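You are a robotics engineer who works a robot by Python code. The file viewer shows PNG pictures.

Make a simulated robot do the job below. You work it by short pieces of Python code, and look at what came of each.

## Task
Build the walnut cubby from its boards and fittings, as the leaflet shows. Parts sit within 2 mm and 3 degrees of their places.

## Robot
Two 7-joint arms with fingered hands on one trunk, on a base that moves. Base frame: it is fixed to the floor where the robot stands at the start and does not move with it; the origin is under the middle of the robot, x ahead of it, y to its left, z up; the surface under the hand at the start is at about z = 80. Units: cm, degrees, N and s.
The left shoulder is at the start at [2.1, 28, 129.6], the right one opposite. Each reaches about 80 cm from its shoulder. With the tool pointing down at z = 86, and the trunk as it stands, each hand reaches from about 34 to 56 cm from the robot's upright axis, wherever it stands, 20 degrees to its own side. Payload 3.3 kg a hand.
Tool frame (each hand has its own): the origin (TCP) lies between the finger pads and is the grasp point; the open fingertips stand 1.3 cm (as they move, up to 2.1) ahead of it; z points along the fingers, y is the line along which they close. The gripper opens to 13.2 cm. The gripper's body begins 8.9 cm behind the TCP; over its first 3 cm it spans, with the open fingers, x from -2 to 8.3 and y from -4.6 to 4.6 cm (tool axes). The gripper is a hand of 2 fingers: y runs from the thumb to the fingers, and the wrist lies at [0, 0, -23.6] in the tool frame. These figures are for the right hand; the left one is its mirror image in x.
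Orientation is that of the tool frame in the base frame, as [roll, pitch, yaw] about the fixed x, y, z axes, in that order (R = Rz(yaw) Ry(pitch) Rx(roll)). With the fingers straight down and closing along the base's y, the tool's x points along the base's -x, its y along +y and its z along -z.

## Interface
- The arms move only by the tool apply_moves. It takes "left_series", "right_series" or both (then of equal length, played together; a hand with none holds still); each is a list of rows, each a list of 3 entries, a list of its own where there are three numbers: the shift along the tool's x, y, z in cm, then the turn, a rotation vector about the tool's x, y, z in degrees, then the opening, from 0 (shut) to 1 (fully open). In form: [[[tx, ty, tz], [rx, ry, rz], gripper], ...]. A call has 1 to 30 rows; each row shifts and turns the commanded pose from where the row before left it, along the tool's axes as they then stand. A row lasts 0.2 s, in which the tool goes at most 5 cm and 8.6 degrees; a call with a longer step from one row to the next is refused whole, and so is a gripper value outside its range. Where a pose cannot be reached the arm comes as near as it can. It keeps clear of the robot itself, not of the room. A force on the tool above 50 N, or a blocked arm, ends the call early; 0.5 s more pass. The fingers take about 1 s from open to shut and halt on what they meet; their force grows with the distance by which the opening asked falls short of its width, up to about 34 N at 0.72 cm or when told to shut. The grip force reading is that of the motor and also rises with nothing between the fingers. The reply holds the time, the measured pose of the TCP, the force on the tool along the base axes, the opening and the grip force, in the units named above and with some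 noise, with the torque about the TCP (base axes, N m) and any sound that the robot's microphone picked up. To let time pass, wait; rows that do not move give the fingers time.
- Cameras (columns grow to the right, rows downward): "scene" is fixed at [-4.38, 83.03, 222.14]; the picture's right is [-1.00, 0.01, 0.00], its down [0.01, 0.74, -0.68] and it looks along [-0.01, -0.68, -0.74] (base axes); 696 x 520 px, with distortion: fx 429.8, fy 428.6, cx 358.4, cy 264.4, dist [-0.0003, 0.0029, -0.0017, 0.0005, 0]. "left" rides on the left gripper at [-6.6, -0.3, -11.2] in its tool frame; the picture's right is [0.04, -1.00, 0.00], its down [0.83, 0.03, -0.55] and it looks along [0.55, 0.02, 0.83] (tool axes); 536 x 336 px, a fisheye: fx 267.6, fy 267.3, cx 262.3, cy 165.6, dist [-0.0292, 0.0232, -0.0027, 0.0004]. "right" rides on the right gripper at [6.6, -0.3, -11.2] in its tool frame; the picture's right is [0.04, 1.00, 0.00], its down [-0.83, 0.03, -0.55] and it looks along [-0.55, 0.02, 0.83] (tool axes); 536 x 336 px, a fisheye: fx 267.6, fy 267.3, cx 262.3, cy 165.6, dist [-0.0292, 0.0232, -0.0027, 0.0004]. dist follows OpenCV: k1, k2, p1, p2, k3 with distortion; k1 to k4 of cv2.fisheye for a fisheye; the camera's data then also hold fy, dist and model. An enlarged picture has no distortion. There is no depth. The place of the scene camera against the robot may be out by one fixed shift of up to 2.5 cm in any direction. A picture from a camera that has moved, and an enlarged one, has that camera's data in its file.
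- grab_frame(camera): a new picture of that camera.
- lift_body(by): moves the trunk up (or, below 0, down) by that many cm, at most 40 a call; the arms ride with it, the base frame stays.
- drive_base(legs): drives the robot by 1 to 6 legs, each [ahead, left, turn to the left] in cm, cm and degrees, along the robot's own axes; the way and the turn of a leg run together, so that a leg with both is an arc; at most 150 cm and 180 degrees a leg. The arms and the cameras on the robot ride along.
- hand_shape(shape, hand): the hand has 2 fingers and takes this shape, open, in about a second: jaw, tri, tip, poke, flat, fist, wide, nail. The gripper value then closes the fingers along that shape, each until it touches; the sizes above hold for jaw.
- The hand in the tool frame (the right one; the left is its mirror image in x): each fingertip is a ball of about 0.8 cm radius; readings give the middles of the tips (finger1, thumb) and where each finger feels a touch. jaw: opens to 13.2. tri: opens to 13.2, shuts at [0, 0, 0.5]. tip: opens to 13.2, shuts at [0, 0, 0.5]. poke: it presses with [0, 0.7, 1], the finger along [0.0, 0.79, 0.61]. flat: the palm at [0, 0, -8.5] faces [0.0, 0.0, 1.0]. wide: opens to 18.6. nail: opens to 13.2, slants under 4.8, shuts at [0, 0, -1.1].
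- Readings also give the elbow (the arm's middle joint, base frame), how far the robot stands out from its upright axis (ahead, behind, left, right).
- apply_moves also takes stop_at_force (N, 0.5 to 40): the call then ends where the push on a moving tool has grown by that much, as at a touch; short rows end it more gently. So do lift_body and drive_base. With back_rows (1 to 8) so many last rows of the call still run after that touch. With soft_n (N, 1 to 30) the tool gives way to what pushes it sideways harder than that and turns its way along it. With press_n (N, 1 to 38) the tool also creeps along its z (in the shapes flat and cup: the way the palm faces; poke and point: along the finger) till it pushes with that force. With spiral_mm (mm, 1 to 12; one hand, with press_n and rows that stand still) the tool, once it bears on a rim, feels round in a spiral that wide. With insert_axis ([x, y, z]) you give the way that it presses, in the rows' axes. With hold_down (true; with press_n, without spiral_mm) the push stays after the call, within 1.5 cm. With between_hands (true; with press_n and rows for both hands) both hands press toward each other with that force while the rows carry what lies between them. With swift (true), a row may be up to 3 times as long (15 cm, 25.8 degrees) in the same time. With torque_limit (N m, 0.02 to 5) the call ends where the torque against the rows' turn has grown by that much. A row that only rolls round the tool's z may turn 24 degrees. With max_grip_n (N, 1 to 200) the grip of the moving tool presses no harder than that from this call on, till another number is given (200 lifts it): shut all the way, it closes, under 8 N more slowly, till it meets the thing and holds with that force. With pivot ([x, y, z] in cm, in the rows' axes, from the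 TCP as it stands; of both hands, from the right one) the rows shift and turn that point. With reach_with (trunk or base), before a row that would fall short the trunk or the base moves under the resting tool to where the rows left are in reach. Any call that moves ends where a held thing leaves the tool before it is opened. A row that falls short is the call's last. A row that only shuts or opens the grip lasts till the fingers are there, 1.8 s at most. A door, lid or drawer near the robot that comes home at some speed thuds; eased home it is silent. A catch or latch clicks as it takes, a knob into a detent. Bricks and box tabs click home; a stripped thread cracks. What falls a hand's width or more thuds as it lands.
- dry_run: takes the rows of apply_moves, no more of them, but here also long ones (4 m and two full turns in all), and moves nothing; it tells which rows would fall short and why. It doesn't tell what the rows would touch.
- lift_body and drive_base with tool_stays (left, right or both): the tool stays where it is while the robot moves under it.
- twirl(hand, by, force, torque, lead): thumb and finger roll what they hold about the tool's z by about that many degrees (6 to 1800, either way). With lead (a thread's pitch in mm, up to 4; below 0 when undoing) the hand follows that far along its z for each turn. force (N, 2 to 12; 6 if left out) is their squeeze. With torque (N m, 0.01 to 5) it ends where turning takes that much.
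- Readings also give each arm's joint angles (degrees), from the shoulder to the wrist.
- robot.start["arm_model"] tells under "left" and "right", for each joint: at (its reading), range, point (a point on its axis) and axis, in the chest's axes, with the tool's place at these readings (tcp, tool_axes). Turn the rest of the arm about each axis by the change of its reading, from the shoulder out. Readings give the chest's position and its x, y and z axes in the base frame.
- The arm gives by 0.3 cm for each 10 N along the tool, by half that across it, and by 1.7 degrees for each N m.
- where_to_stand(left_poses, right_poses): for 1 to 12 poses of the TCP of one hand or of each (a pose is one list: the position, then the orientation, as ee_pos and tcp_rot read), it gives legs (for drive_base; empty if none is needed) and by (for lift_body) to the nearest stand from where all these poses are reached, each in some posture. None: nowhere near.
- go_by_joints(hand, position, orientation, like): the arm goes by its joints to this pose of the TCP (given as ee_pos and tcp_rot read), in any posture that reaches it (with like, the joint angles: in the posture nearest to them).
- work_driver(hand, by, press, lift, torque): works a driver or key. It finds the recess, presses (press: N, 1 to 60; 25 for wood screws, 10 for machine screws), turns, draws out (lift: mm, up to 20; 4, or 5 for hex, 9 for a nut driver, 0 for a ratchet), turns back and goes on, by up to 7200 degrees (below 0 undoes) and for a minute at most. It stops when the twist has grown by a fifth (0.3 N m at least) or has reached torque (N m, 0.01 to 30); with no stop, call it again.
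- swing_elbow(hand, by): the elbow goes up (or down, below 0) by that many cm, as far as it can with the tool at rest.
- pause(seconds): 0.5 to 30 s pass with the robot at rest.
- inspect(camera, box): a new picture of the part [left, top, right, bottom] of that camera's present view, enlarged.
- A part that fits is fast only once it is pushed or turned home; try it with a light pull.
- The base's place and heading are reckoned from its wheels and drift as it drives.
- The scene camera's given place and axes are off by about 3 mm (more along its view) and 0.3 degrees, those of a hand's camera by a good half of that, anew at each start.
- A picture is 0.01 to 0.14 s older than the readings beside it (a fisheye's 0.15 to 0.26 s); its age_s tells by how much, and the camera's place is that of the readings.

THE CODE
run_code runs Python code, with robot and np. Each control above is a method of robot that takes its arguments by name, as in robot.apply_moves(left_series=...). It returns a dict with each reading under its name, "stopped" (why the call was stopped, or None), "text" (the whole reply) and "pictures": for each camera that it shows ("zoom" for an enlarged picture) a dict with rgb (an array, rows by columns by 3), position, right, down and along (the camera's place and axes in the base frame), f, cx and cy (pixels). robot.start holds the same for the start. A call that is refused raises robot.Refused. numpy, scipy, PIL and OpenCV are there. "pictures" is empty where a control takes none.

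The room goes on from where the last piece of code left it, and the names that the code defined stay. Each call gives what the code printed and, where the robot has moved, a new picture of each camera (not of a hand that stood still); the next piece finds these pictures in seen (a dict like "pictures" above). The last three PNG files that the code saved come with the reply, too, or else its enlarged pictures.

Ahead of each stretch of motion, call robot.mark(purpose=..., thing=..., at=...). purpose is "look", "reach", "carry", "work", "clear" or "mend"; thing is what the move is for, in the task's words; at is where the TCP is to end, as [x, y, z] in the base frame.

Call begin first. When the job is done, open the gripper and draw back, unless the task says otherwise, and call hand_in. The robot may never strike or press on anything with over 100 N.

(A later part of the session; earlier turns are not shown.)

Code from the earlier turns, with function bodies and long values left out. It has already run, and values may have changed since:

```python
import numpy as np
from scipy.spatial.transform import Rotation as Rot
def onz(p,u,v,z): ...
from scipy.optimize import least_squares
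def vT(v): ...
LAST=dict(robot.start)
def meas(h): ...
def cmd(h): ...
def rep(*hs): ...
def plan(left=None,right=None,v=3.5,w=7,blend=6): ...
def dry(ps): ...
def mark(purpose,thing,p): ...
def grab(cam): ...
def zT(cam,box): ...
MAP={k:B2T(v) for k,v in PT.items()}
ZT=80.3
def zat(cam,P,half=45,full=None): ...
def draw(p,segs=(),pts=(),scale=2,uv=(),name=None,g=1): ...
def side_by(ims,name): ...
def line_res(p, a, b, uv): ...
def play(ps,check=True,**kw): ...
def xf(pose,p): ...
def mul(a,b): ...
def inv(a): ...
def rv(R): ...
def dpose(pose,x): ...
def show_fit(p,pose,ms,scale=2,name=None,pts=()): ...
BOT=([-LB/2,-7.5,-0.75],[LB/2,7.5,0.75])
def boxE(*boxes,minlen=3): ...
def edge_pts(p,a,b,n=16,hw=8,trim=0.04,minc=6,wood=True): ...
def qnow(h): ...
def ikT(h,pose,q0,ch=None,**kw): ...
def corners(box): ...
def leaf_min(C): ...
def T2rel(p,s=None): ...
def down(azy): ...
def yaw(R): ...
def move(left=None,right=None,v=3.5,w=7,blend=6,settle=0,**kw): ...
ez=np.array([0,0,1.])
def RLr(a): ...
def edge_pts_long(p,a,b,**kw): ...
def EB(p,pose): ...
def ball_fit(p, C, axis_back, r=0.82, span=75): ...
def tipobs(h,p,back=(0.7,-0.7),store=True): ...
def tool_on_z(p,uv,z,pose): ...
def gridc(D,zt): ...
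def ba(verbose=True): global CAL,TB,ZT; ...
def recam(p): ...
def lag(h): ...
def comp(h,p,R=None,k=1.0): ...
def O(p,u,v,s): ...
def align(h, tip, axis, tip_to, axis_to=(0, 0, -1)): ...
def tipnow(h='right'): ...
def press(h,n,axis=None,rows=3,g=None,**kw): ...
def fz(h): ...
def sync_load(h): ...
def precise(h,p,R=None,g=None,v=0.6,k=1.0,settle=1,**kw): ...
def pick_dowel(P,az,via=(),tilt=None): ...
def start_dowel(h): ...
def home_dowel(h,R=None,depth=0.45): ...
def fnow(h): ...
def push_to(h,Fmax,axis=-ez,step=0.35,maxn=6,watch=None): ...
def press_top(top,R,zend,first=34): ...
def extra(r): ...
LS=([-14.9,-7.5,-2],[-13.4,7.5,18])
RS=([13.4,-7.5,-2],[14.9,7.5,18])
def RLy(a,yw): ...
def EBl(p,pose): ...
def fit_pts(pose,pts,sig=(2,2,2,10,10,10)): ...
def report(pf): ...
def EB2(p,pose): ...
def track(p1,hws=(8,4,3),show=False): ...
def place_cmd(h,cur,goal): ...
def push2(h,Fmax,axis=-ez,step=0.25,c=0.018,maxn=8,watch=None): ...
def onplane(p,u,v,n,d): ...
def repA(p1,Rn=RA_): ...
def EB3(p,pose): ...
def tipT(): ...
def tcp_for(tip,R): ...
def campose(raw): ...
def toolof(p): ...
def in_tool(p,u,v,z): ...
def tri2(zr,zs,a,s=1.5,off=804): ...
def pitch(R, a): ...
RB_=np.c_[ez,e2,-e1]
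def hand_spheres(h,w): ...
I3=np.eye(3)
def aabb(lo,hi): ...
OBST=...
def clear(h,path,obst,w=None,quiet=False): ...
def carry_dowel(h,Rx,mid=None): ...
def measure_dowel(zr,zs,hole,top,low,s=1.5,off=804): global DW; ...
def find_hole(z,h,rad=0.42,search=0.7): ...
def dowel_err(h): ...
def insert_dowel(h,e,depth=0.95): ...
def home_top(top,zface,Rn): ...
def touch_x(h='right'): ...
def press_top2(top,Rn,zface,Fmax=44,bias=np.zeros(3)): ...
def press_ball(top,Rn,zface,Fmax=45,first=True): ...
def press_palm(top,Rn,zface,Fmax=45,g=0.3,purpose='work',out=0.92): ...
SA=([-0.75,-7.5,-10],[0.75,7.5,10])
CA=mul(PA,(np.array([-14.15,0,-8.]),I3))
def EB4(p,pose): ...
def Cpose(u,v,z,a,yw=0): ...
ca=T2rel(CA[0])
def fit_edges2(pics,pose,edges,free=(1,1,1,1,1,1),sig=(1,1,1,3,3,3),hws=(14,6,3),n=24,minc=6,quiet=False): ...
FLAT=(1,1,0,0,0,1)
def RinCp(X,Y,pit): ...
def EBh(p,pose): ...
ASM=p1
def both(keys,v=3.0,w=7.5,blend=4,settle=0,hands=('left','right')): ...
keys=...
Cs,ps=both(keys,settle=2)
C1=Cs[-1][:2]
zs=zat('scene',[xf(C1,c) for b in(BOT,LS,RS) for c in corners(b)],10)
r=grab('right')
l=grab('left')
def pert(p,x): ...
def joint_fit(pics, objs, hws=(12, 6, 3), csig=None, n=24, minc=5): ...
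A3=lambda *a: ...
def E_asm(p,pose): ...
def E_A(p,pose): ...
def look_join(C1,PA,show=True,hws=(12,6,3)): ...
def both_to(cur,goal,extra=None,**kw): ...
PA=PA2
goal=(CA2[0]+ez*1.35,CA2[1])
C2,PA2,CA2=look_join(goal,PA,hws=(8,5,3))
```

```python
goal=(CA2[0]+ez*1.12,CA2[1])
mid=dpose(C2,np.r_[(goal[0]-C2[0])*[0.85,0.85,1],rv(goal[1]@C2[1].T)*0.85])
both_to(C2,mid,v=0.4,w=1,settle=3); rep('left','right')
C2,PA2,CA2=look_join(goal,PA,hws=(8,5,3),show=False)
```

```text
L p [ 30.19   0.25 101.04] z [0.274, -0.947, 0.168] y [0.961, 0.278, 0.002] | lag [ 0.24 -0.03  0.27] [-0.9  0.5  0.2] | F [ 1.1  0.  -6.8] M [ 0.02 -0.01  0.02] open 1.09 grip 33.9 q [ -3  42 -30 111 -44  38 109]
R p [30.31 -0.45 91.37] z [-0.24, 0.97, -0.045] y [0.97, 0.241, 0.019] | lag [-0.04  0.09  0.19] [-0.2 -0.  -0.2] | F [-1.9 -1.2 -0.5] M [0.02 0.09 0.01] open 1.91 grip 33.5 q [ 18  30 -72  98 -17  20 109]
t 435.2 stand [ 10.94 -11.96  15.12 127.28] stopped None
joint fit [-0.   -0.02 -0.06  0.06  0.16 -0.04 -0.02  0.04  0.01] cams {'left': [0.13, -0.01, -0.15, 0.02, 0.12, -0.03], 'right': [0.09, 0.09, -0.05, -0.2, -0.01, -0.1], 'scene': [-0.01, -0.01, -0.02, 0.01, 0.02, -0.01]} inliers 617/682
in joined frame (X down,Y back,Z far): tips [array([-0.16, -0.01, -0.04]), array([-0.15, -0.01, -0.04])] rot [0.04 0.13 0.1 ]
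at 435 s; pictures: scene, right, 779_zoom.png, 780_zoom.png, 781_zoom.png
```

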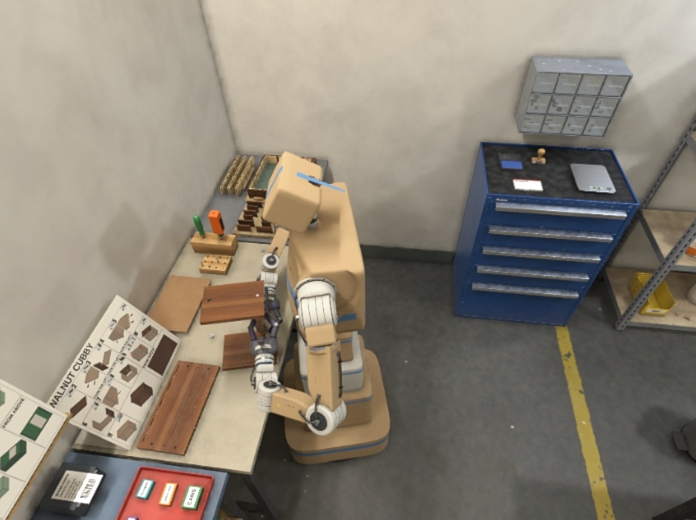

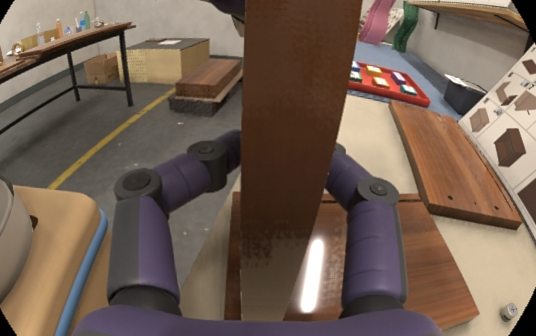

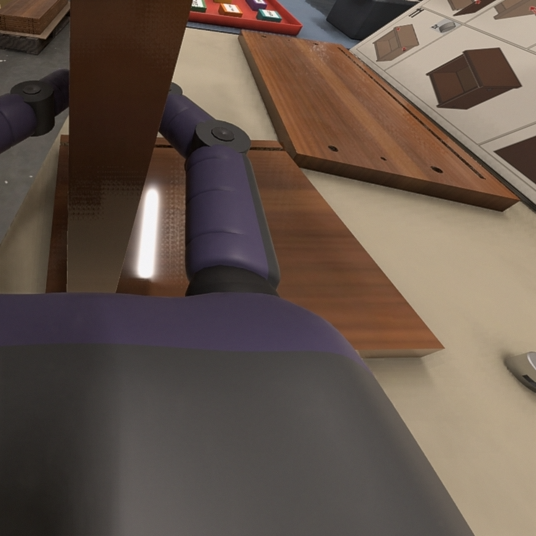

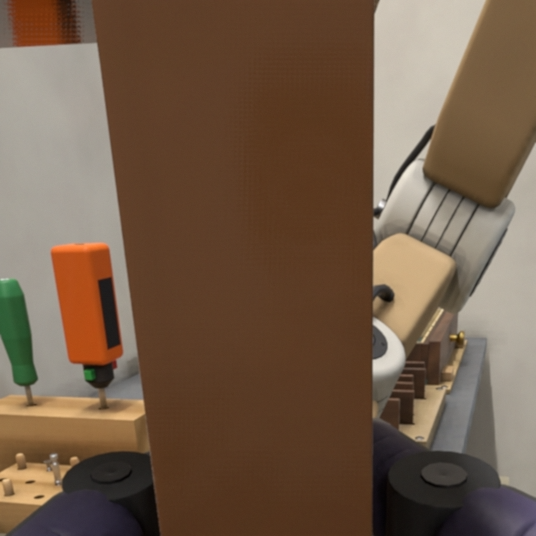

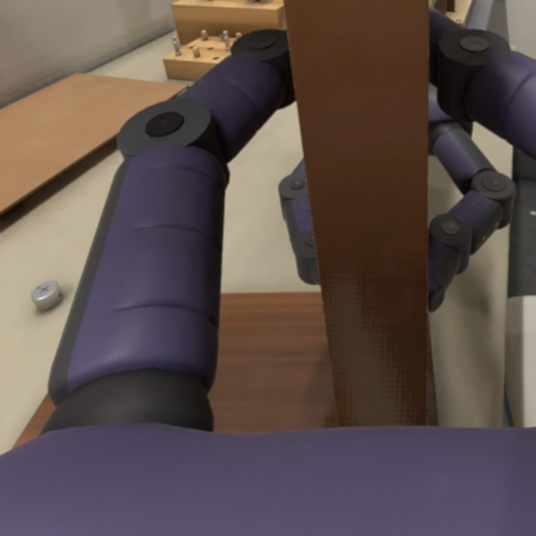

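```python
def both_down(d,**kw):
    return move(left=[(cmd('left')[0]-ez*d,)],right=[(cmd('right')[0]-ez*d,)],**kw)
mark('work','right side joint',cmd('right')[0]-ez*1.1); z0=meas('right')[0][2]
r_=both_down(1.0,v=0.25,stop_at_force=13,settle=1); rep('left','right')
C2,PA2,CA2=look_join((C2[0]-ez*(z0-meas('right')[0][2]),C2[1]),PA,hws=(8,5,3),show=True)
```

```text
L p [ 30.22   0.36 100.49] z [0.271, -0.947, 0.17] y [0.961, 0.277, 0.008] | lag [0.27 0.09 0.72] [-0.9  0.1  0.1] | F [0.4 3.2 4. ] M [-0.02  0.09  0.  ] open 1.13 grip 34.4 q [ -3  41 -30 109 -44  39 108]
R p [30.34 -0.26 90.69] z [-0.242, 0.97, -0.038] y [0.97, 0.243, 0.018] | lag [-0.    0.29  0.51] [ 0.2  0.1 -0.1] | F [-2.4 -4.1  7.6] M [-0.01  0.06 -0.02] open 1.93 grip 33.5 q [ 18  30 -72  95 -17  22 109]
t 436.9 stand [ 10.94 -11.96  15.12 127.33] stopped None
joint fit [ 0.07 -0.01  0.11 -0.36 -0.03 -0.15  0.01  0.08 -0.15] cams {'left': [0.16, -0.02, -0.0, -0.08, 0.14, 0.02], 'right': [0.05, 0.07, -0.05, -0.17, 0.13, -0.06], 'scene': [-0.01, -0.01, -0.02, 0.01, 0.02, -0.01]} inliers 633/694
in joined frame (X down,Y back,Z far): tips [array([ 0.43, -0.17, -0.03]), array([ 0.39, -0.17, -0.03])] rot [ 0.03  0.2  -0.25]
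at 437 s; pictures: scene, right, left, a.png, b.png
```

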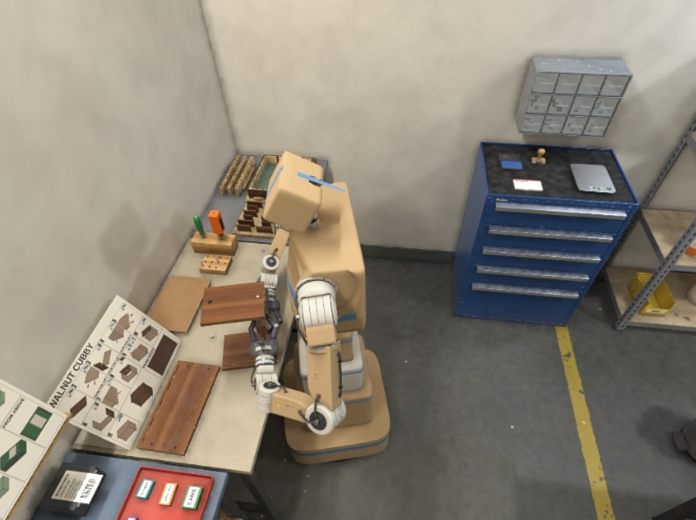

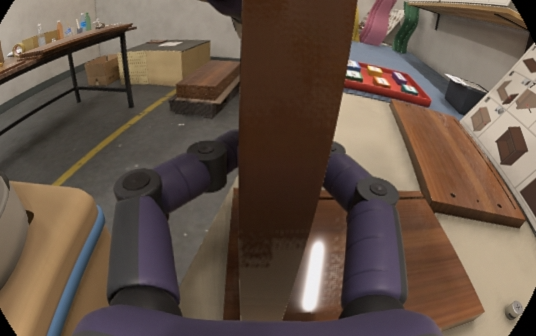

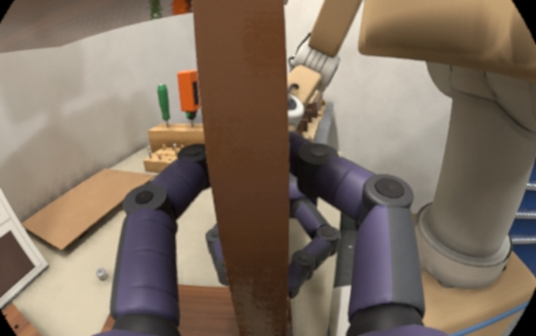

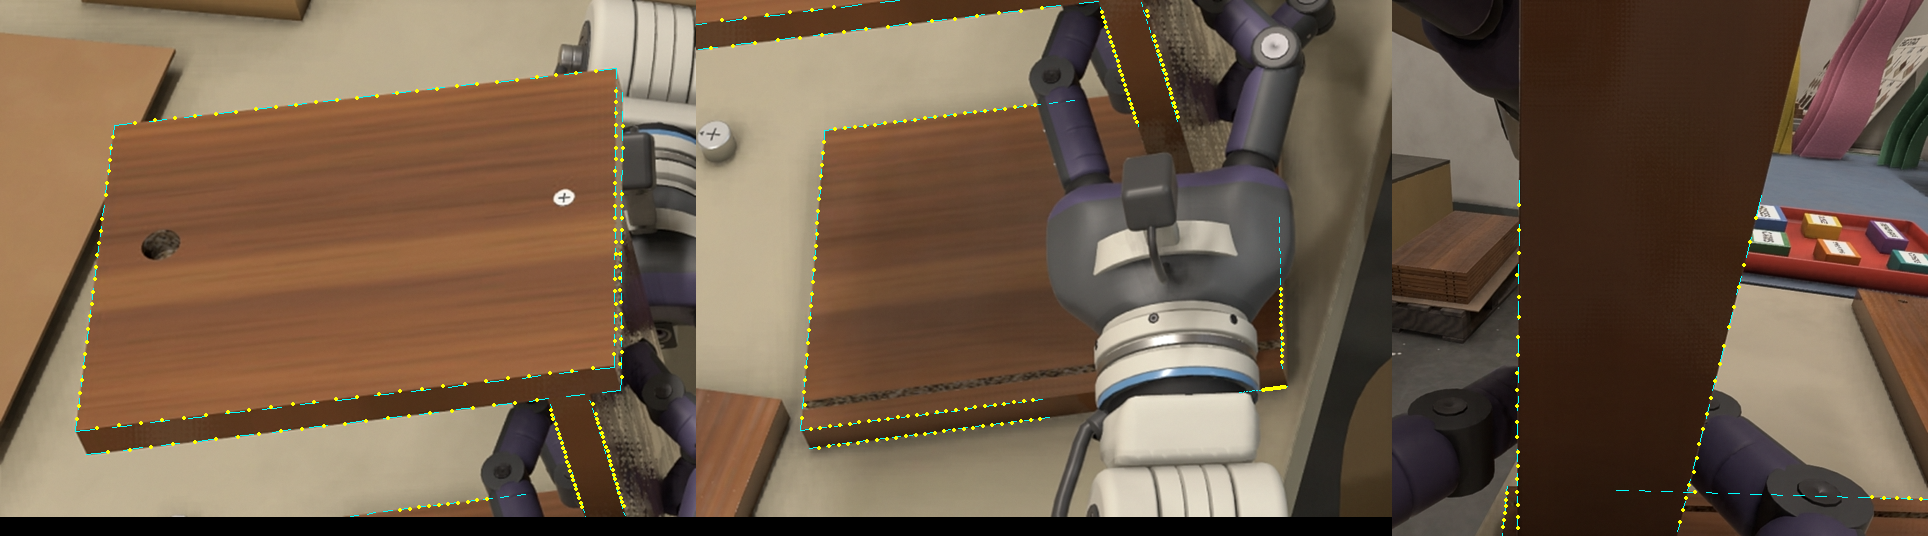

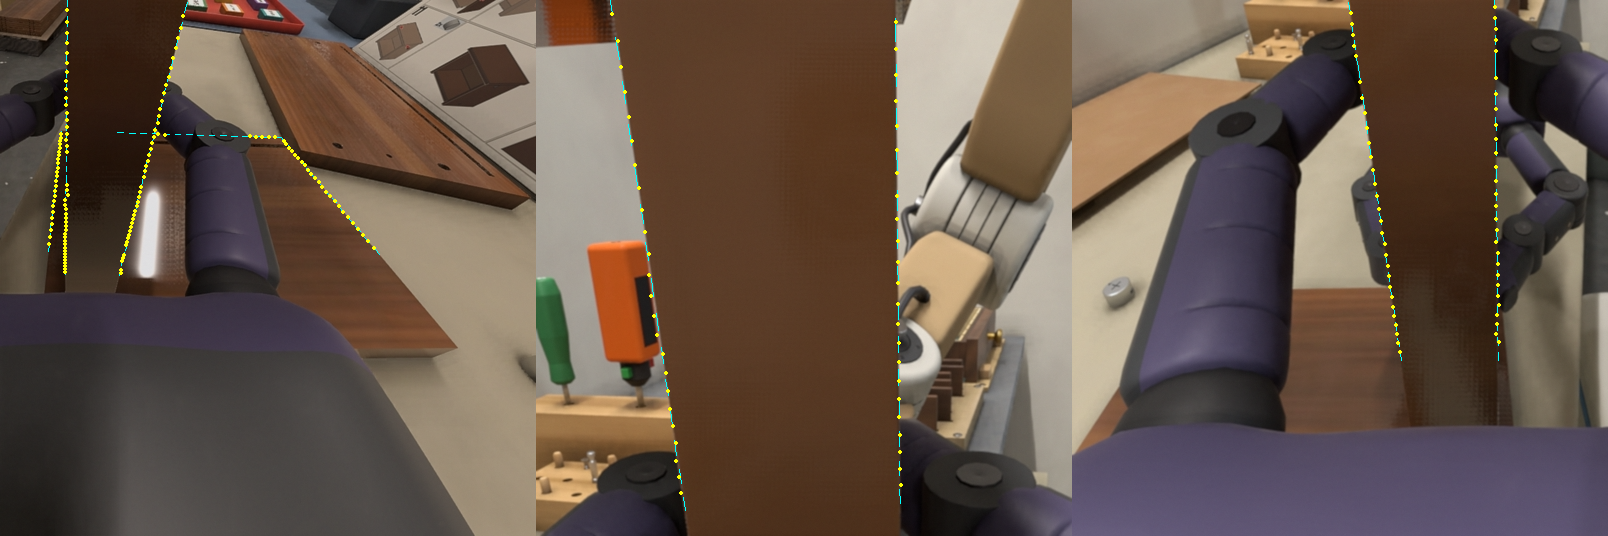

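```python
z0=toolof(grab('right'))[0][2]
for i in range(4):
    FL,FR=fnow('left')[2],fnow('right')[2]
    if FL+FR>42: break
    dl,dr=[min(0.55,0.04*(23-F)+0.05) if F<23 else 0.0 for F in(FL,FR)]
    w={h:[(cmd(h)[0]-ez*d*min(1,(k+1)/2),cmd(h)[1],0.) for k in range(3)] for h,d in(('left',dl),('right',dr))}
    r_=play(w,check=False); print('sank %.2f'%(z0-toolof(grab('right'))[0][2]),fnow('left'),fnow('right'))
    if r_['stopped']: break
C3,PA3,CA3=look_join((C2[0]-ez*0.45,C2[1]),PA2,hws=(8,5,3),show=False)
zj=zat('scene',[xf(C3,[13.4,7.5,0])],14); draw(zj,scale=1.3,g=0.6,name='a.png')
```

```text
sank 0.34 [0.22 5.17 9.7 ] [-3.08 -5.66 14.8 ]
sank 0.44 [-1.05  4.8  19.7 ] [-2.87 -6.44 19.  ]
sank 0.51 [ 0.6   6.03 22.5 ] [-2.85 -7.34 22.7 ]
joint fit [-0.09  0.04  0.13  0.09 -0.02 -0.03 -0.01 -0.07 -0.03] cams {'left': [0.2, 0.05, -0.18, 0.13, 0.3, 0.08], 'right': [0.13, 0.18, -0.08, -0.14, 0.06, -0.02], 'scene': [-0.02, -0.01, -0.01, -0.01, 0.02, -0.02]} inliers 634/710
in joined frame (X down,Y back,Z far): tips [array([ 0.75, -0.03, -0.06]), array([ 0.72, -0.03, -0.07])] rot [ 0.03  0.15 -0.18]
at 439 s; pictures: scene, right, left, a.png
```

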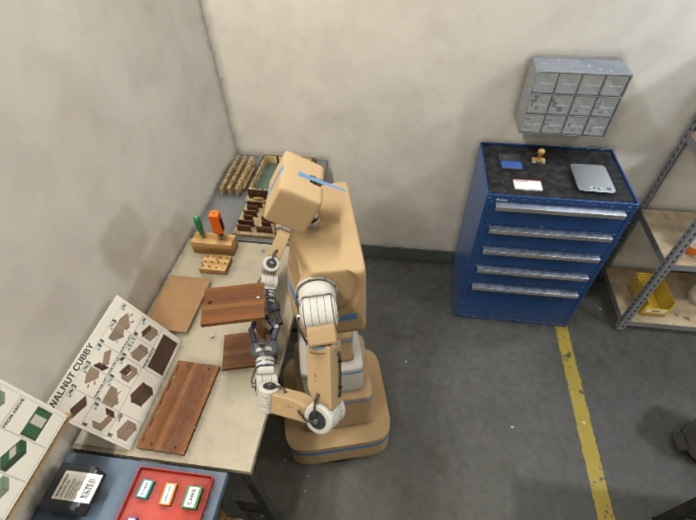

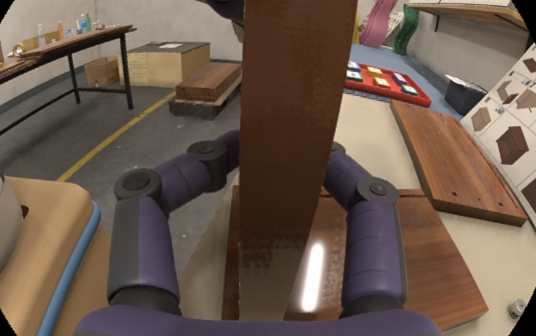

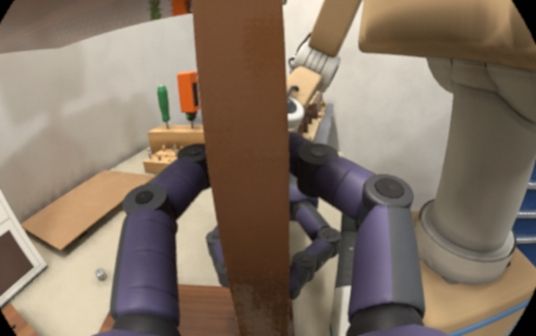

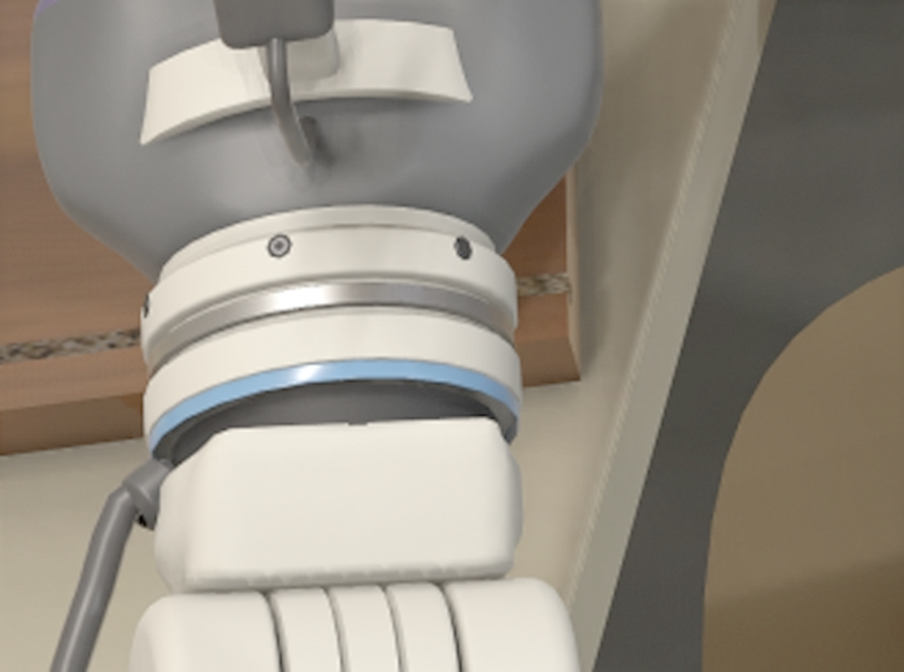

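```python
U0=(CA3[0]+ez*0.08,C3[1]); HOLD={h:mul(inv(U0),(0.5*(toolof(grab(h))[0]+meas(h)[0]),meas(h)[1])) for h in('left','right')}; print({k:v[0] for k,v in HOLD.items()})
U1=(U0[0]+ez*1.6,U0[1]); u0=T2rel(U0[0])
Wb2=Cpose(35.3,-13,ZT+14.9,-90,0)
keys=[U1,Cpose(u0[0]+0.8,u0[1]-0.5,99,88),Cpose(29,3,100.5,50),Cpose(36,-3,101,0),Cpose(40.5,-9,100,-50),Cpose(36.8,-12.5,98,-86),(Wb2[0]+ez*0.9,Wb2[1])]
Cs,ps=both(keys)
for i,C in enumerate(Cs[::2]):
    X=np.array([xf(C[:2],c) for b in(BOT,LS,RS) for c in corners(b)]); rl=np.array([T2rel(c) for c in X])
    print(2*i,'low',X[X[:,2].argmin()].round(1),'near',rl[rl[:,0].argmin()].round(1),'far',X[X[:,0].argmax()].round(1),'leaf %.1f'%leaf_min(X))
q,e,m_=ikT('right',(xf(Wb2,[14.9+4.6+13.3,-1,0]),down(105)),np.array([157,13,-115,102,-69,61,87.])); print('driver pose',np.round(q),e,m_)
mark('work','right side joint (pull test)',mul(U1,HOLD['right'])[0])
move(left=[mul(U0,HOLD['left']),mul(U1,HOLD['left'])],right=[mul(U0,HOLD['right']),mul(U1,HOLD['right'])],v=0.8,blend=0.1,settle=2)
F=vT(LAST['left_mean force'])+vT(LAST['right_mean force']); print('pull test',F); rep('left','right'); dry(ps)
```

```text
{'left': array([-4.85,  0.22, -0.01]), 'right': array([ 4.7 , -0.16, -0.19])}
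0 low [26.9  6.5 82.6] near [ 19.9  -1.3 112.4] far [50.1 -2.8 82.9] leaf 15.2
2 low [36.  -7.6 84.4] near [ 19.2  -2.3 113.6] far [54.9 -2.5 88.5] leaf 13.8
4 low [42.3 -7.1 85.7] near [ 18.3  -3.5 112.4] far [59.6 -2.4 94.7] leaf 12.7
6 low [48.3 -6.7 88. ] near [ 17.8  -4.7 110.4] far [ 62.8  -2.8 101.1] leaf 13.0
8 low [53.6 -7.1 90.7] near [ 17.8  -6.4 107.3] far [ 64.4  -4.2 107.3] leaf 17.9
10 low [58.2 -7.7 94. ] near [ 18.6  -8.2 103.8] far [ 64.5  -6.  112.9] leaf 17.0
12 low [61.9 -8.5 97.8] near [ 20.3  -9.9 100.1] far [ 63.4  -8.1 117.7] leaf 15.6
14 low [ 35.8 -17.4  96.2] near [ 19.  -11.7 115.8] far [ 64.1  -9.8 101.5] leaf 15.4
16 low [ 39.2 -18.3  92.4] near [ 17.1 -13.5 110.5] far [ 65.2 -11.3 105. ] leaf 16.1
18 low [ 43.3 -19.   89.1] near [ 16.6 -15.3 104.5] far [ 65.4 -13.1 108.2] leaf 17.5
20 low [ 47.2 -19.7  86.4] near [ 16.7 -16.9  98. ] far [ 63.8 -15.2 110.7] leaf 20.1
22 low [ 49.6 -20.5  84.3] near [ 16.4 -18.4  91.3] far [ 59.8 -17.8 112.2] leaf 99.0
24 low [ 52.2 -21.3  83. ] near [ 17.5 -19.8  85.1] far [ 55.2 -20.6 112.7] leaf 99.0
26 low [ 52.3 -22.   81. ] near [ 17.3 -20.5  81. ] far [ 52.3 -22.  110.8] leaf 99.0
driver pose [ 156.    1. -131.   81.  -70.   71.   68.] 5.3055401323846313e-14 13.683448628929085
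pull test [ -0.45   0.17 -10.13]
L p [ 30.53   0.13 101.69] z [0.269, -0.944, 0.189] y [0.961, 0.275, 0.007] | lag [0.28 0.01 0.21] [-0.4  0.3 -0.2] | F [ 1.4  1.1 -8.4] M [0.07 0.19 0.01] open 1.13 grip 34.3 q [ -2  41 -29 111 -44  39 110]
R p [30.13 -0.19 91.97] z [-0.245, 0.969, -0.027] y [0.969, 0.246, 0.02] | lag [-0.02  0.12  0.03] [-0.2  0.1  0.2] | F [-1.6 -1.3 -2.8] M [-0.02  0.12 -0.04] open 1.88 grip 34.2 q [ 18  30 -71  98 -17  21 109]
t 440.8 stand [ 10.94 -11.96  15.12 127.32] stopped None
dry(27): every row is in reach
left fingertips at the last pose, as now bent (base frame): [[45.3, -22.5, 91.2], [47.8, -22.2, 91.2]]
right fingertips at the last pose, as now bent (base frame): [[45.2, -21.8, 100.7], [47.7, -21.5, 100.8]]
at 441 s; pictures: scene, right, left
```

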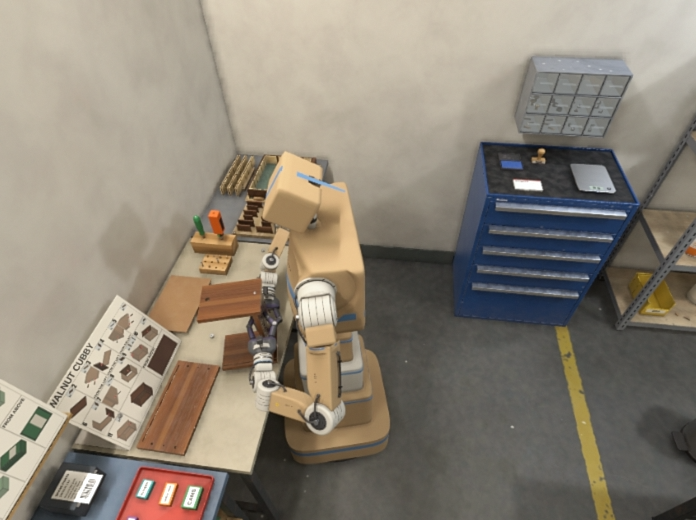

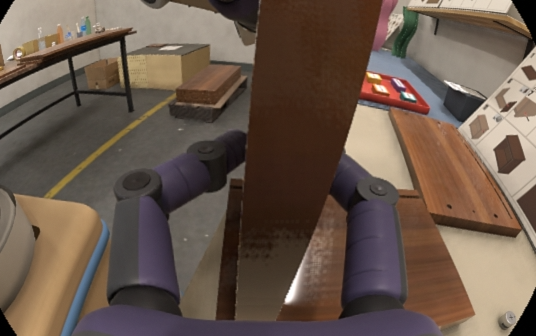

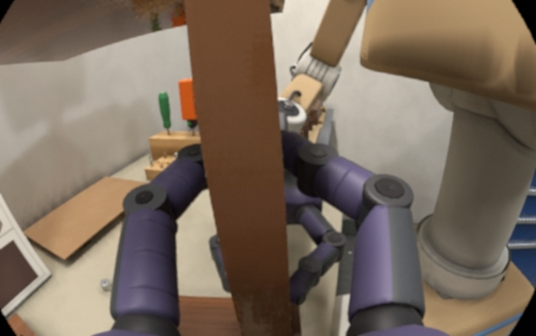

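```python
keys=[U1,Cpose(u0[0]+0.8,u0[1]-0.5,99.3,87),Cpose(29,3,100.5,50),Cpose(36,-3,101,0),Cpose(40.7,-9,100,-50),Cpose(36.8,-12.5,98,-84),Cpose(35.3,-13,ZT+14.9+1.2,-88)]
Cs,ps=both(keys); mark('carry','bottom with both sides',mul(Wb2,HOLD['right'])[0])
r_=play(ps)
Cs,ps=both([keys[-1],(Wb2[0]-ez*0.15,Wb2[1])],v=0.4,w=1,settle=1); r_=play(ps,stop_at_force=14); rep('left','right')
zs=zat('scene',[xf(Wb2,c) for b in(BOT,LS,RS) for c in corners(b)],10)
def EU(p,pose): return boxE(BOT,LS,RS)(p,pose)
p1,ms=fit_edges2([zs],Wb2,EU,FLAT,hws=(20,10,5,3)); repA(p1,RB_)
zj=zat('scene',[xf(p1,[13.4,7.5,0])],10)
side_by([show_fit(zs,p1,ms,1.3),draw(zj,scale=1.3,g=0.7)],'a.png')
l=grab('left'); draw(l,scale=2,name='l.png')
```

```text
L p [ 48.68 -15.26  90.3 ] z [0.243, -0.954, -0.177] y [-0.97, -0.245, -0.009] | lag [ 0.32 -0.16  0.34] [-0.3  0.4  0.3] | F [ 0.4  3.1 -7.5] M [-0.02  0.08 -0.05] open 1.14 grip 33.5 q [ 46  10 -86  65 -13  28 -52]
R p [ 48.73 -15.51  99.92] z [-0.276, 0.961, 0.024] y [-0.961, -0.276, -0.02] | lag [ 0.09 -0.11  0.42] [0.2 0.3 0. ] | F [ 0.7 -4.7  6.4] M [0.   0.06 0.01] open 1.8 grip 33.9 q [  57   52 -103   87   15   57  -33]
t 448.3 stand [ 10.94 -11.96  15.12 127.42] stopped None
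fit: d [ 0.44 -0.22  0.    0.    0.   -0.38] inliers 156/164
centre [ 48.85 -15.52  94.95] tilt [-0.    0.   -0.38] about e1,e2,z [ 0.    0.   -0.38] in hand [ 4.63 -0.14 -0.53]
at 448 s; pictures: scene, right, left, a.png, l.png
```

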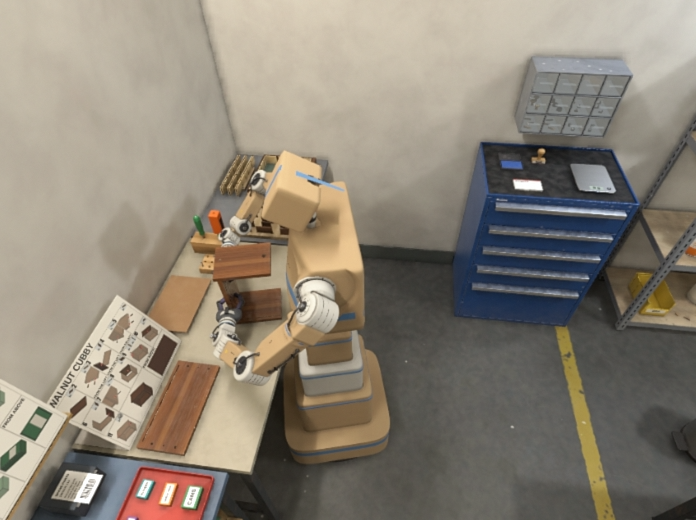

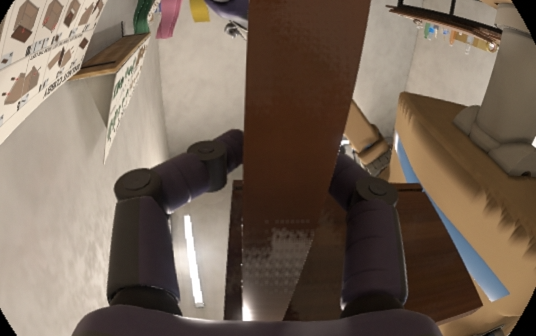

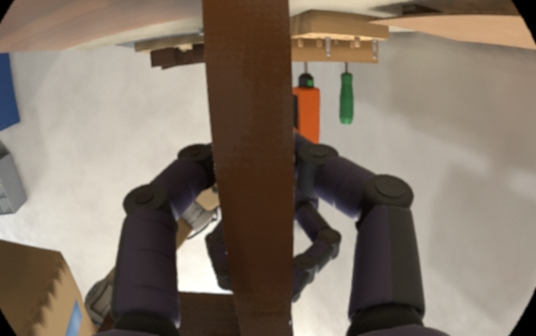

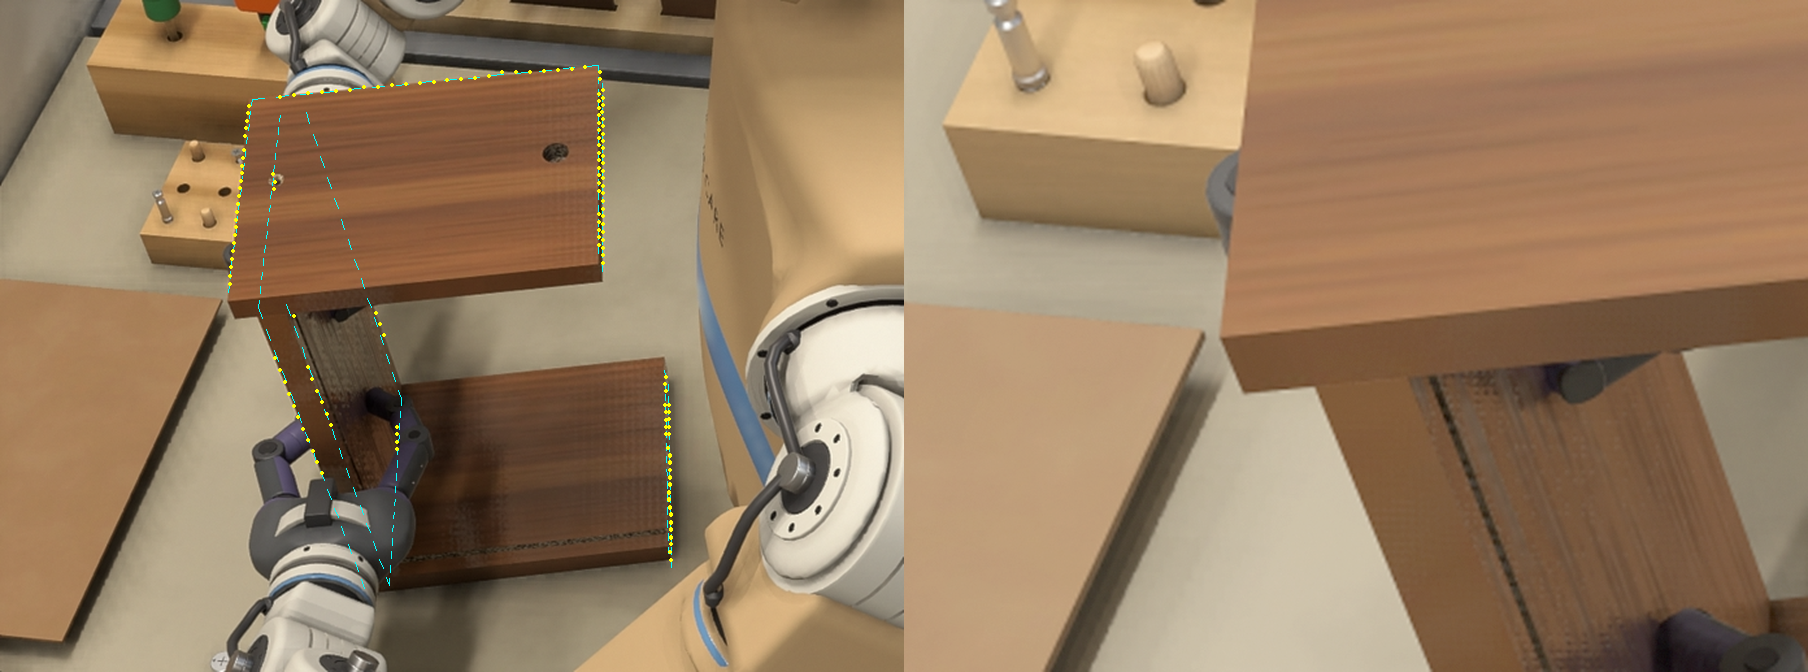

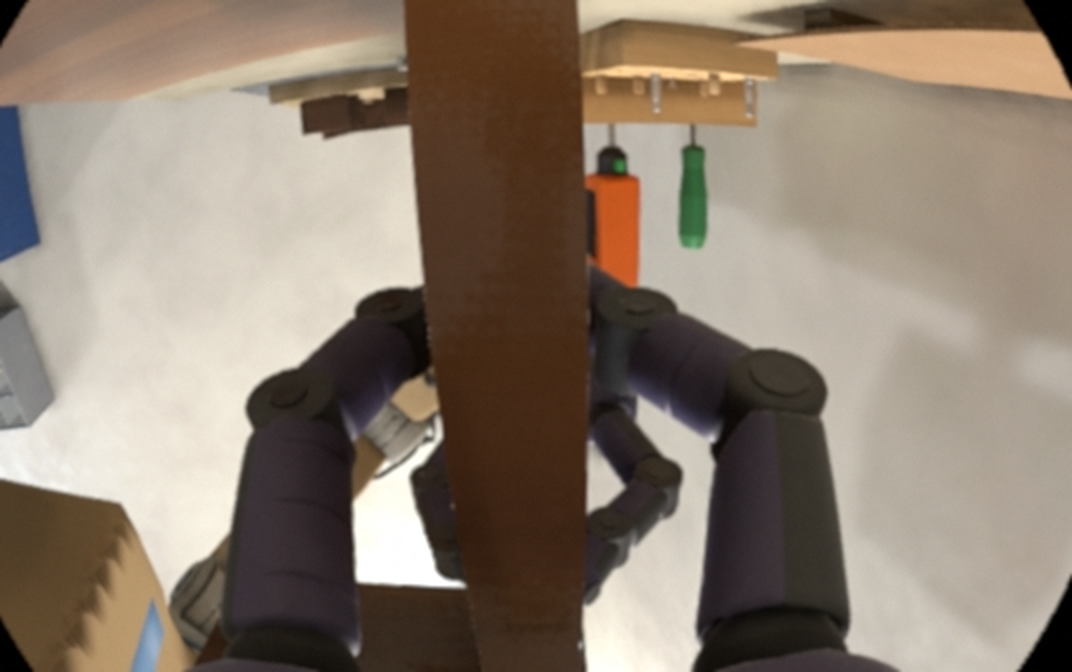

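```python
UB=p1
z1=zT('left',[360,0,470,50]); draw(z1,scale=2,name='l.png',g=0.8); ZPAN=z1
print({k:v for k,v in MAP.items() if k.startswith(('P','Bk','bk','pan','bat','Ba'))}); print(list(MAP.keys()))
OBU={'bot':(UB,BOT),'B':(UB,LS),'A':(UB,RS)}
DRV=np.array([65.3,-49.5,102.53]); Rdv=down(90)
p,R=cmd('right')
wR=[(p,R,0.28),mul(UB,RinCp(4.8,-5,15))+(0.3,),mul(UB,RinCp(6,-13,50))+(0.35,),((57,-40,106),down(150),0.42),(DRV+ez*2.6+[-1.5,1.5,0],down(98),0.44),(DRV+ez*2.2,Rdv,0.44)]
ps=plan(right=wR,v=3.5,w=8,blend=5); dry(ps); clear('right',ps['right'][2:],OBST|OBU)
q=qnow('right')
for p_,R_,g_ in ps['right'][::3]:
    q,e,m_=ikT('right',(p_,R_),q); print(np.round(q),round(e,2),round(m_))
```

```text
{'P_nr': array([ 64.85, -29.89,  81.54]), 'P_nl': array([64.9 , -2.11, 81.62]), 'P_fr': array([ 83.1 , -29.93,  81.6 ])}
['A_h1', 'A_hm', 'A_h2', 'A_c1', 'A_c2', 'A_c3', 'A_c4', 'B_h1', 'B_hm', 'B_h2', 'B_c1', 'B_c2', 'B_c3', 'B_c4', 'B_c1low', 'B_c2low', 'Bo_nr', 'Bo_nl', 'Bo_fl', 'Bo_fr', 'T_h1', 'T_hm', 'T_h2', 'T_h3', 'T_hn', 'T_h4', 'T_c1', 'T_c2', 'T_c3', 'T_c4', 'H_nl', 'H_nr', 'H_fl', 'H_fr', 'H_nl0', 'H_nr0', 'scr1', 'scr2', 'bolt1', 'bolt2', 'd00', 'd01', 'd10', 'd12', 'd21', 'd22', 'd30', 'd31', 'P_nr', 'P_nl', 'P_fr', 'S_fl', 'S_hole', 'S_nl0', 'cam1', 'tab_nl', 'tab_nr', 'cam2', 'h00', 'h01', 'h10', 'h12', 'h22', 'h32']
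dry(25): every row is in reach
right fingertips at the last pose, as now bent (base frame): [[58.7, -56.6, 104.6], [58.3, -59.1, 104.7]]
right {'driver': (0.9, 21, [0.0, -3.7, 0.5]), 'bot': (0.9, 0, [0.0, -2.7, 0.5])}
[ 43.  51. -75.  85. -16.  57. -51.] 0.0 58
[ 45.  59. -67.  92. -34.  49. -54.] 0.0 50
[ 66.  68. -76. 102. -50.  35. -49.] 0.0 34
[ 93.  68. -93. 109. -64.  24. -36.] 0.0 20
[ 113.   64. -107.  110.  -73.   19.  -16.] 0.0 11
[ 127.   53. -123.  105.  -79.   20.    1.] 0.0 5
[ 126.   51. -127.   93.  -81.   21.   12.] 0.0 3
[ 123.   50. -129.   78.  -82.   22.   22.] 0.0 2
[ 118.   47. -130.   63.  -82.   25.   26.] 0.0 2
at 448 s; pictures: scene, l.png
```

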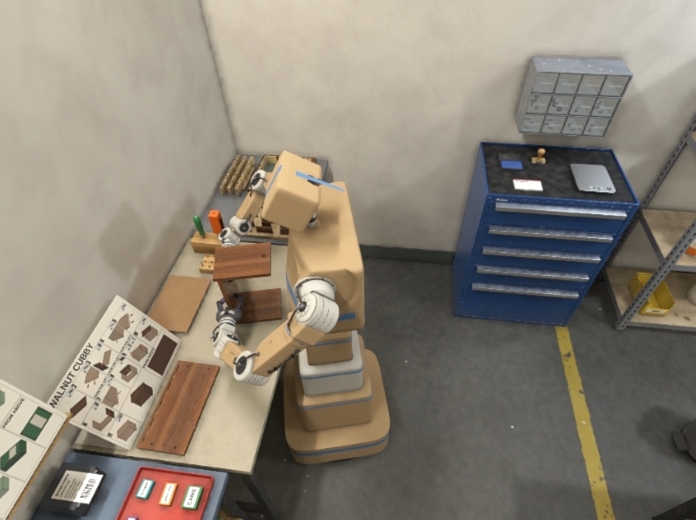

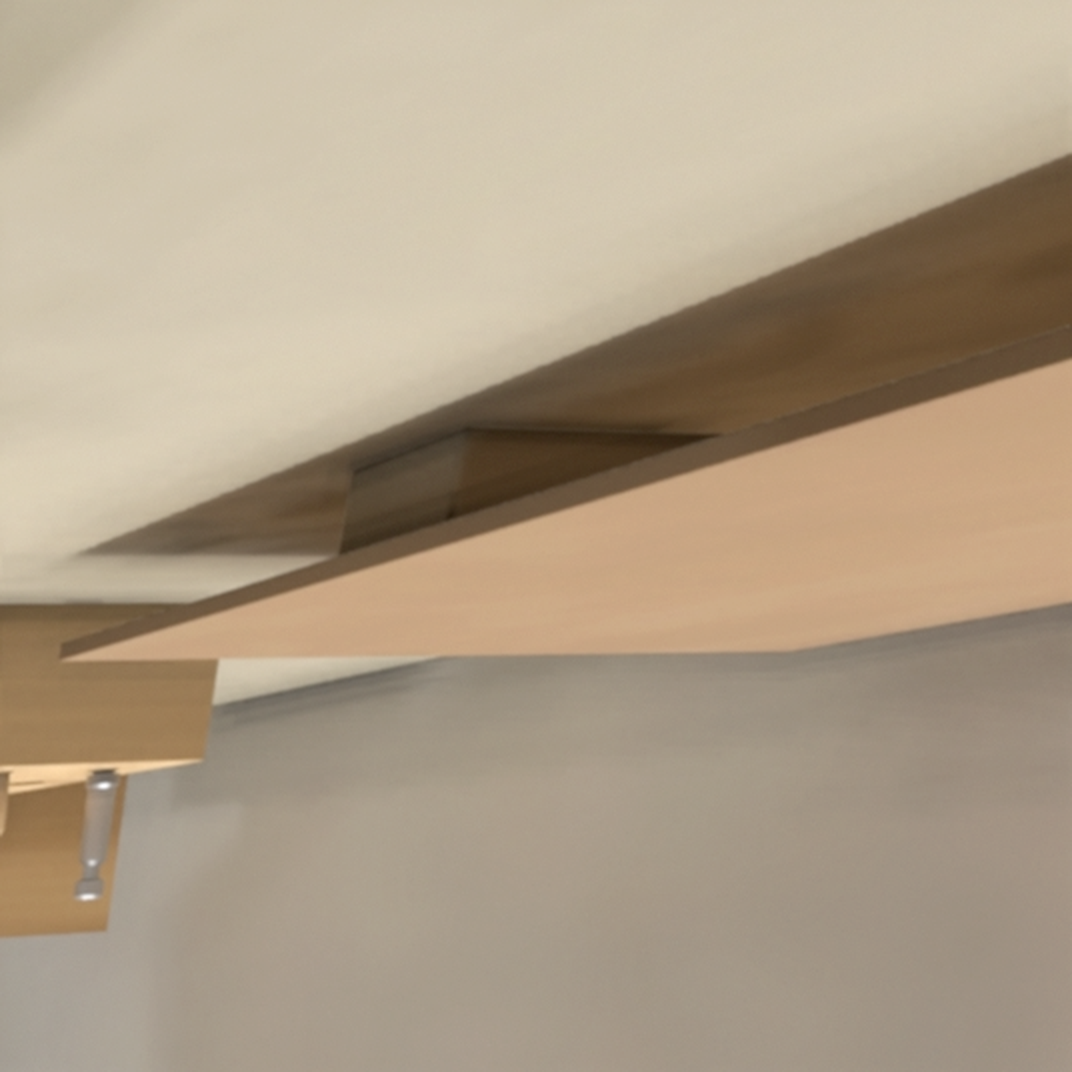

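```python
print('batten',onz(z1,355/2,472/2,ZT),onz(z1,468/2,428/2,ZT),'corner',onz(z1,62/2,659/2,81.57))
pl,Rl=cmd('left'); mark('reach','electric driver',DRV-ez*8.6)
for k in range(len(ps['right'])): pass
N=len(ps['right']); pL=[(pl+np.array([0.05,0.05,-0.2])*min(1,(k+1)/3),Rl,0.) for k in range(N+2)]
r_=play({'left':pL,'right':ps['right']+[ps['right'][-1]]*2}); rep('left','right')
z4=zT('right',[232,104,288,160]); draw(z4,pts=[DRV],scale=1,name='z4.png'); print(toolof(z4)[0])
```

```text
batten [ 65.43 -24.31  80.05] [ 65.39 -22.45  80.05] corner [ 64.49 -29.43  81.57]
L p [ 48.64 -15.53  89.99] z [0.233, -0.956, -0.177] y [-0.972, -0.235, -0.012] | lag [ 0.23 -0.48  0.23] [-0.3  0.2 -0.3] | F [-1.2  0.9 -6.7] M [0.07 0.03 0.01] open 1.14 grip 33.8 q [ 46  10 -87  64 -13  29 -52]
R p [ 65.22 -49.5  104.8 ] z [0.002, 0.002, -1.0] y [-0.002, 1.0, 0.002] | lag [-0.08  0.    0.07] [ 0.1 -0.1  0.1] | F [-0.1 -0.8  0.4] M [-0.03  0.01  0.  ] open 5.76 grip 0.0 q [ 122   47 -133   67  -80   26   29]
t 455.2 stand [ 10.94 -11.96  15.12 127.37] stopped None
[ 65.15 -49.4  104.84]
at 455 s; pictures: scene, right, left, z4.png
```

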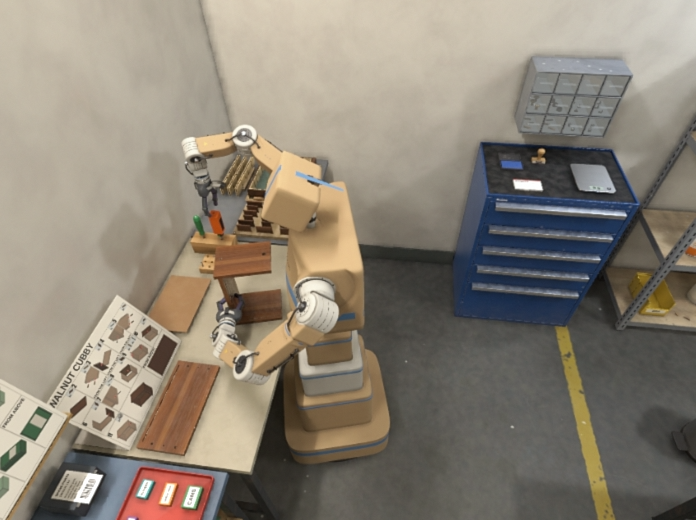

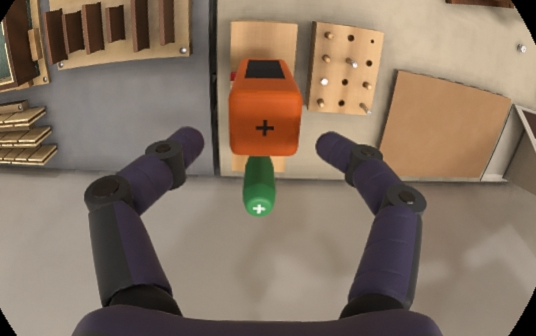

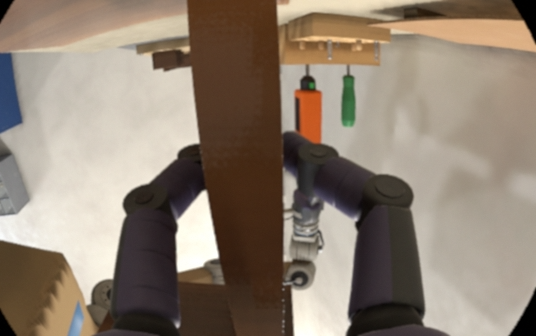

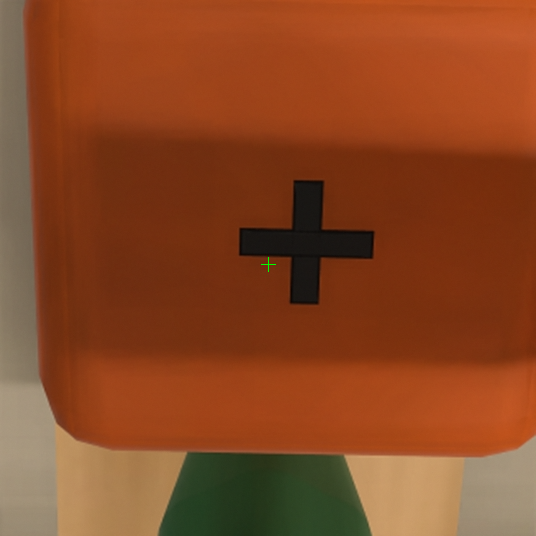

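```python
def take_driver(plus_uv,z4,left=None):
    d=onz(z4,*plus_uv,102.53); t=toolof(z4)[0]; p,R=cmd('right'); tgt=p+(np.array([d[0]+0.08,d[1],94.0])-t); print('driver top',d)
    move(right=[(np.r_[tgt[:2],p[2]-1.5],R,0.43),(tgt,R,0.40)],left=left,v=2.5,blend=1,settle=1)
    t=toolof(grab('right'))[0]; e=t-[d[0]+0.08,d[1],94.0]; print('at driver',e); p=cmd('right')[0]-e*0.7
    play({'right':[(p,R,0.33),(p,R,0.0),(p,R,0.0),(p,R,0.0)]},check=False,max_grip_n=200); print(LAST['right_opening'],LAST['right_grip_force'],LAST.get('right_touch'))
    assert 3.5<LAST['right_opening']<4.9
pl,Rl=cmd('left'); take_driver((307,243),z4,left=[(pl-ez*0.5,Rl)])
S2=np.array([67.32,-41.35,83.92]); TIP=np.array([0.0,0.1,13.35]); p,R=cmd('right')
mark('reach','screw',tcp_for(S2+ez*0.6,Rdv))
fin=tcp_for(S2+ez*1.0,Rdv)+(p-toolof(grab('right'))[0])
move(right=[(p+ez*8.3,R),(np.r_[fin[:2],p[2]+8.3],R),(fin,R)],v=2.5,blend=1.2,settle=3); rep('left','right')
zq=zT('right',[232,50,296,114]); zs=zat('scene',[S2+ez*2],6); side_by([draw(zq,pts=[xf(toolof(zq),TIP),S2],scale=1.5),draw(zs,scale=1.5,pts=[S2])],'a.png')
```

```text
driver top [ 65.11 -49.22 102.53]
at driver [-0.04  0.1   0.07]
3.81 34.3 [[0.02, 2.07, 0.45], [-0.02, -2.14, 0.38]]
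L p [ 48.61 -15.44  89.99] z [0.237, -0.957, -0.168] y [-0.971, -0.238, -0.015] | lag [ 0.21 -0.39  0.73] [-0.7 -0.1 -0.1] | F [-0.8 -0.5  4.8] M [0.02 0.06 0.02] open 1.14 grip 34.1 q [ 46   9 -87  62 -13  31 -53]
R p [ 67.29 -41.53  98.22] z [-0.002, 0.003, -1.0] y [-0.0, 1.0, 0.003] | lag [0.04 0.03 0.17] [0.2 0.1 0. ] | F [-0.3 -0.9 -3.4] M [0.02 0.02 0.03] open 3.81 grip 34.1 q [ 106   38 -123   62  -74   22   38]
t 461.9 stand [ 10.94 -11.96  15.12 127.65] stopped None
at 462 s; pictures: scene, right, a.png
```

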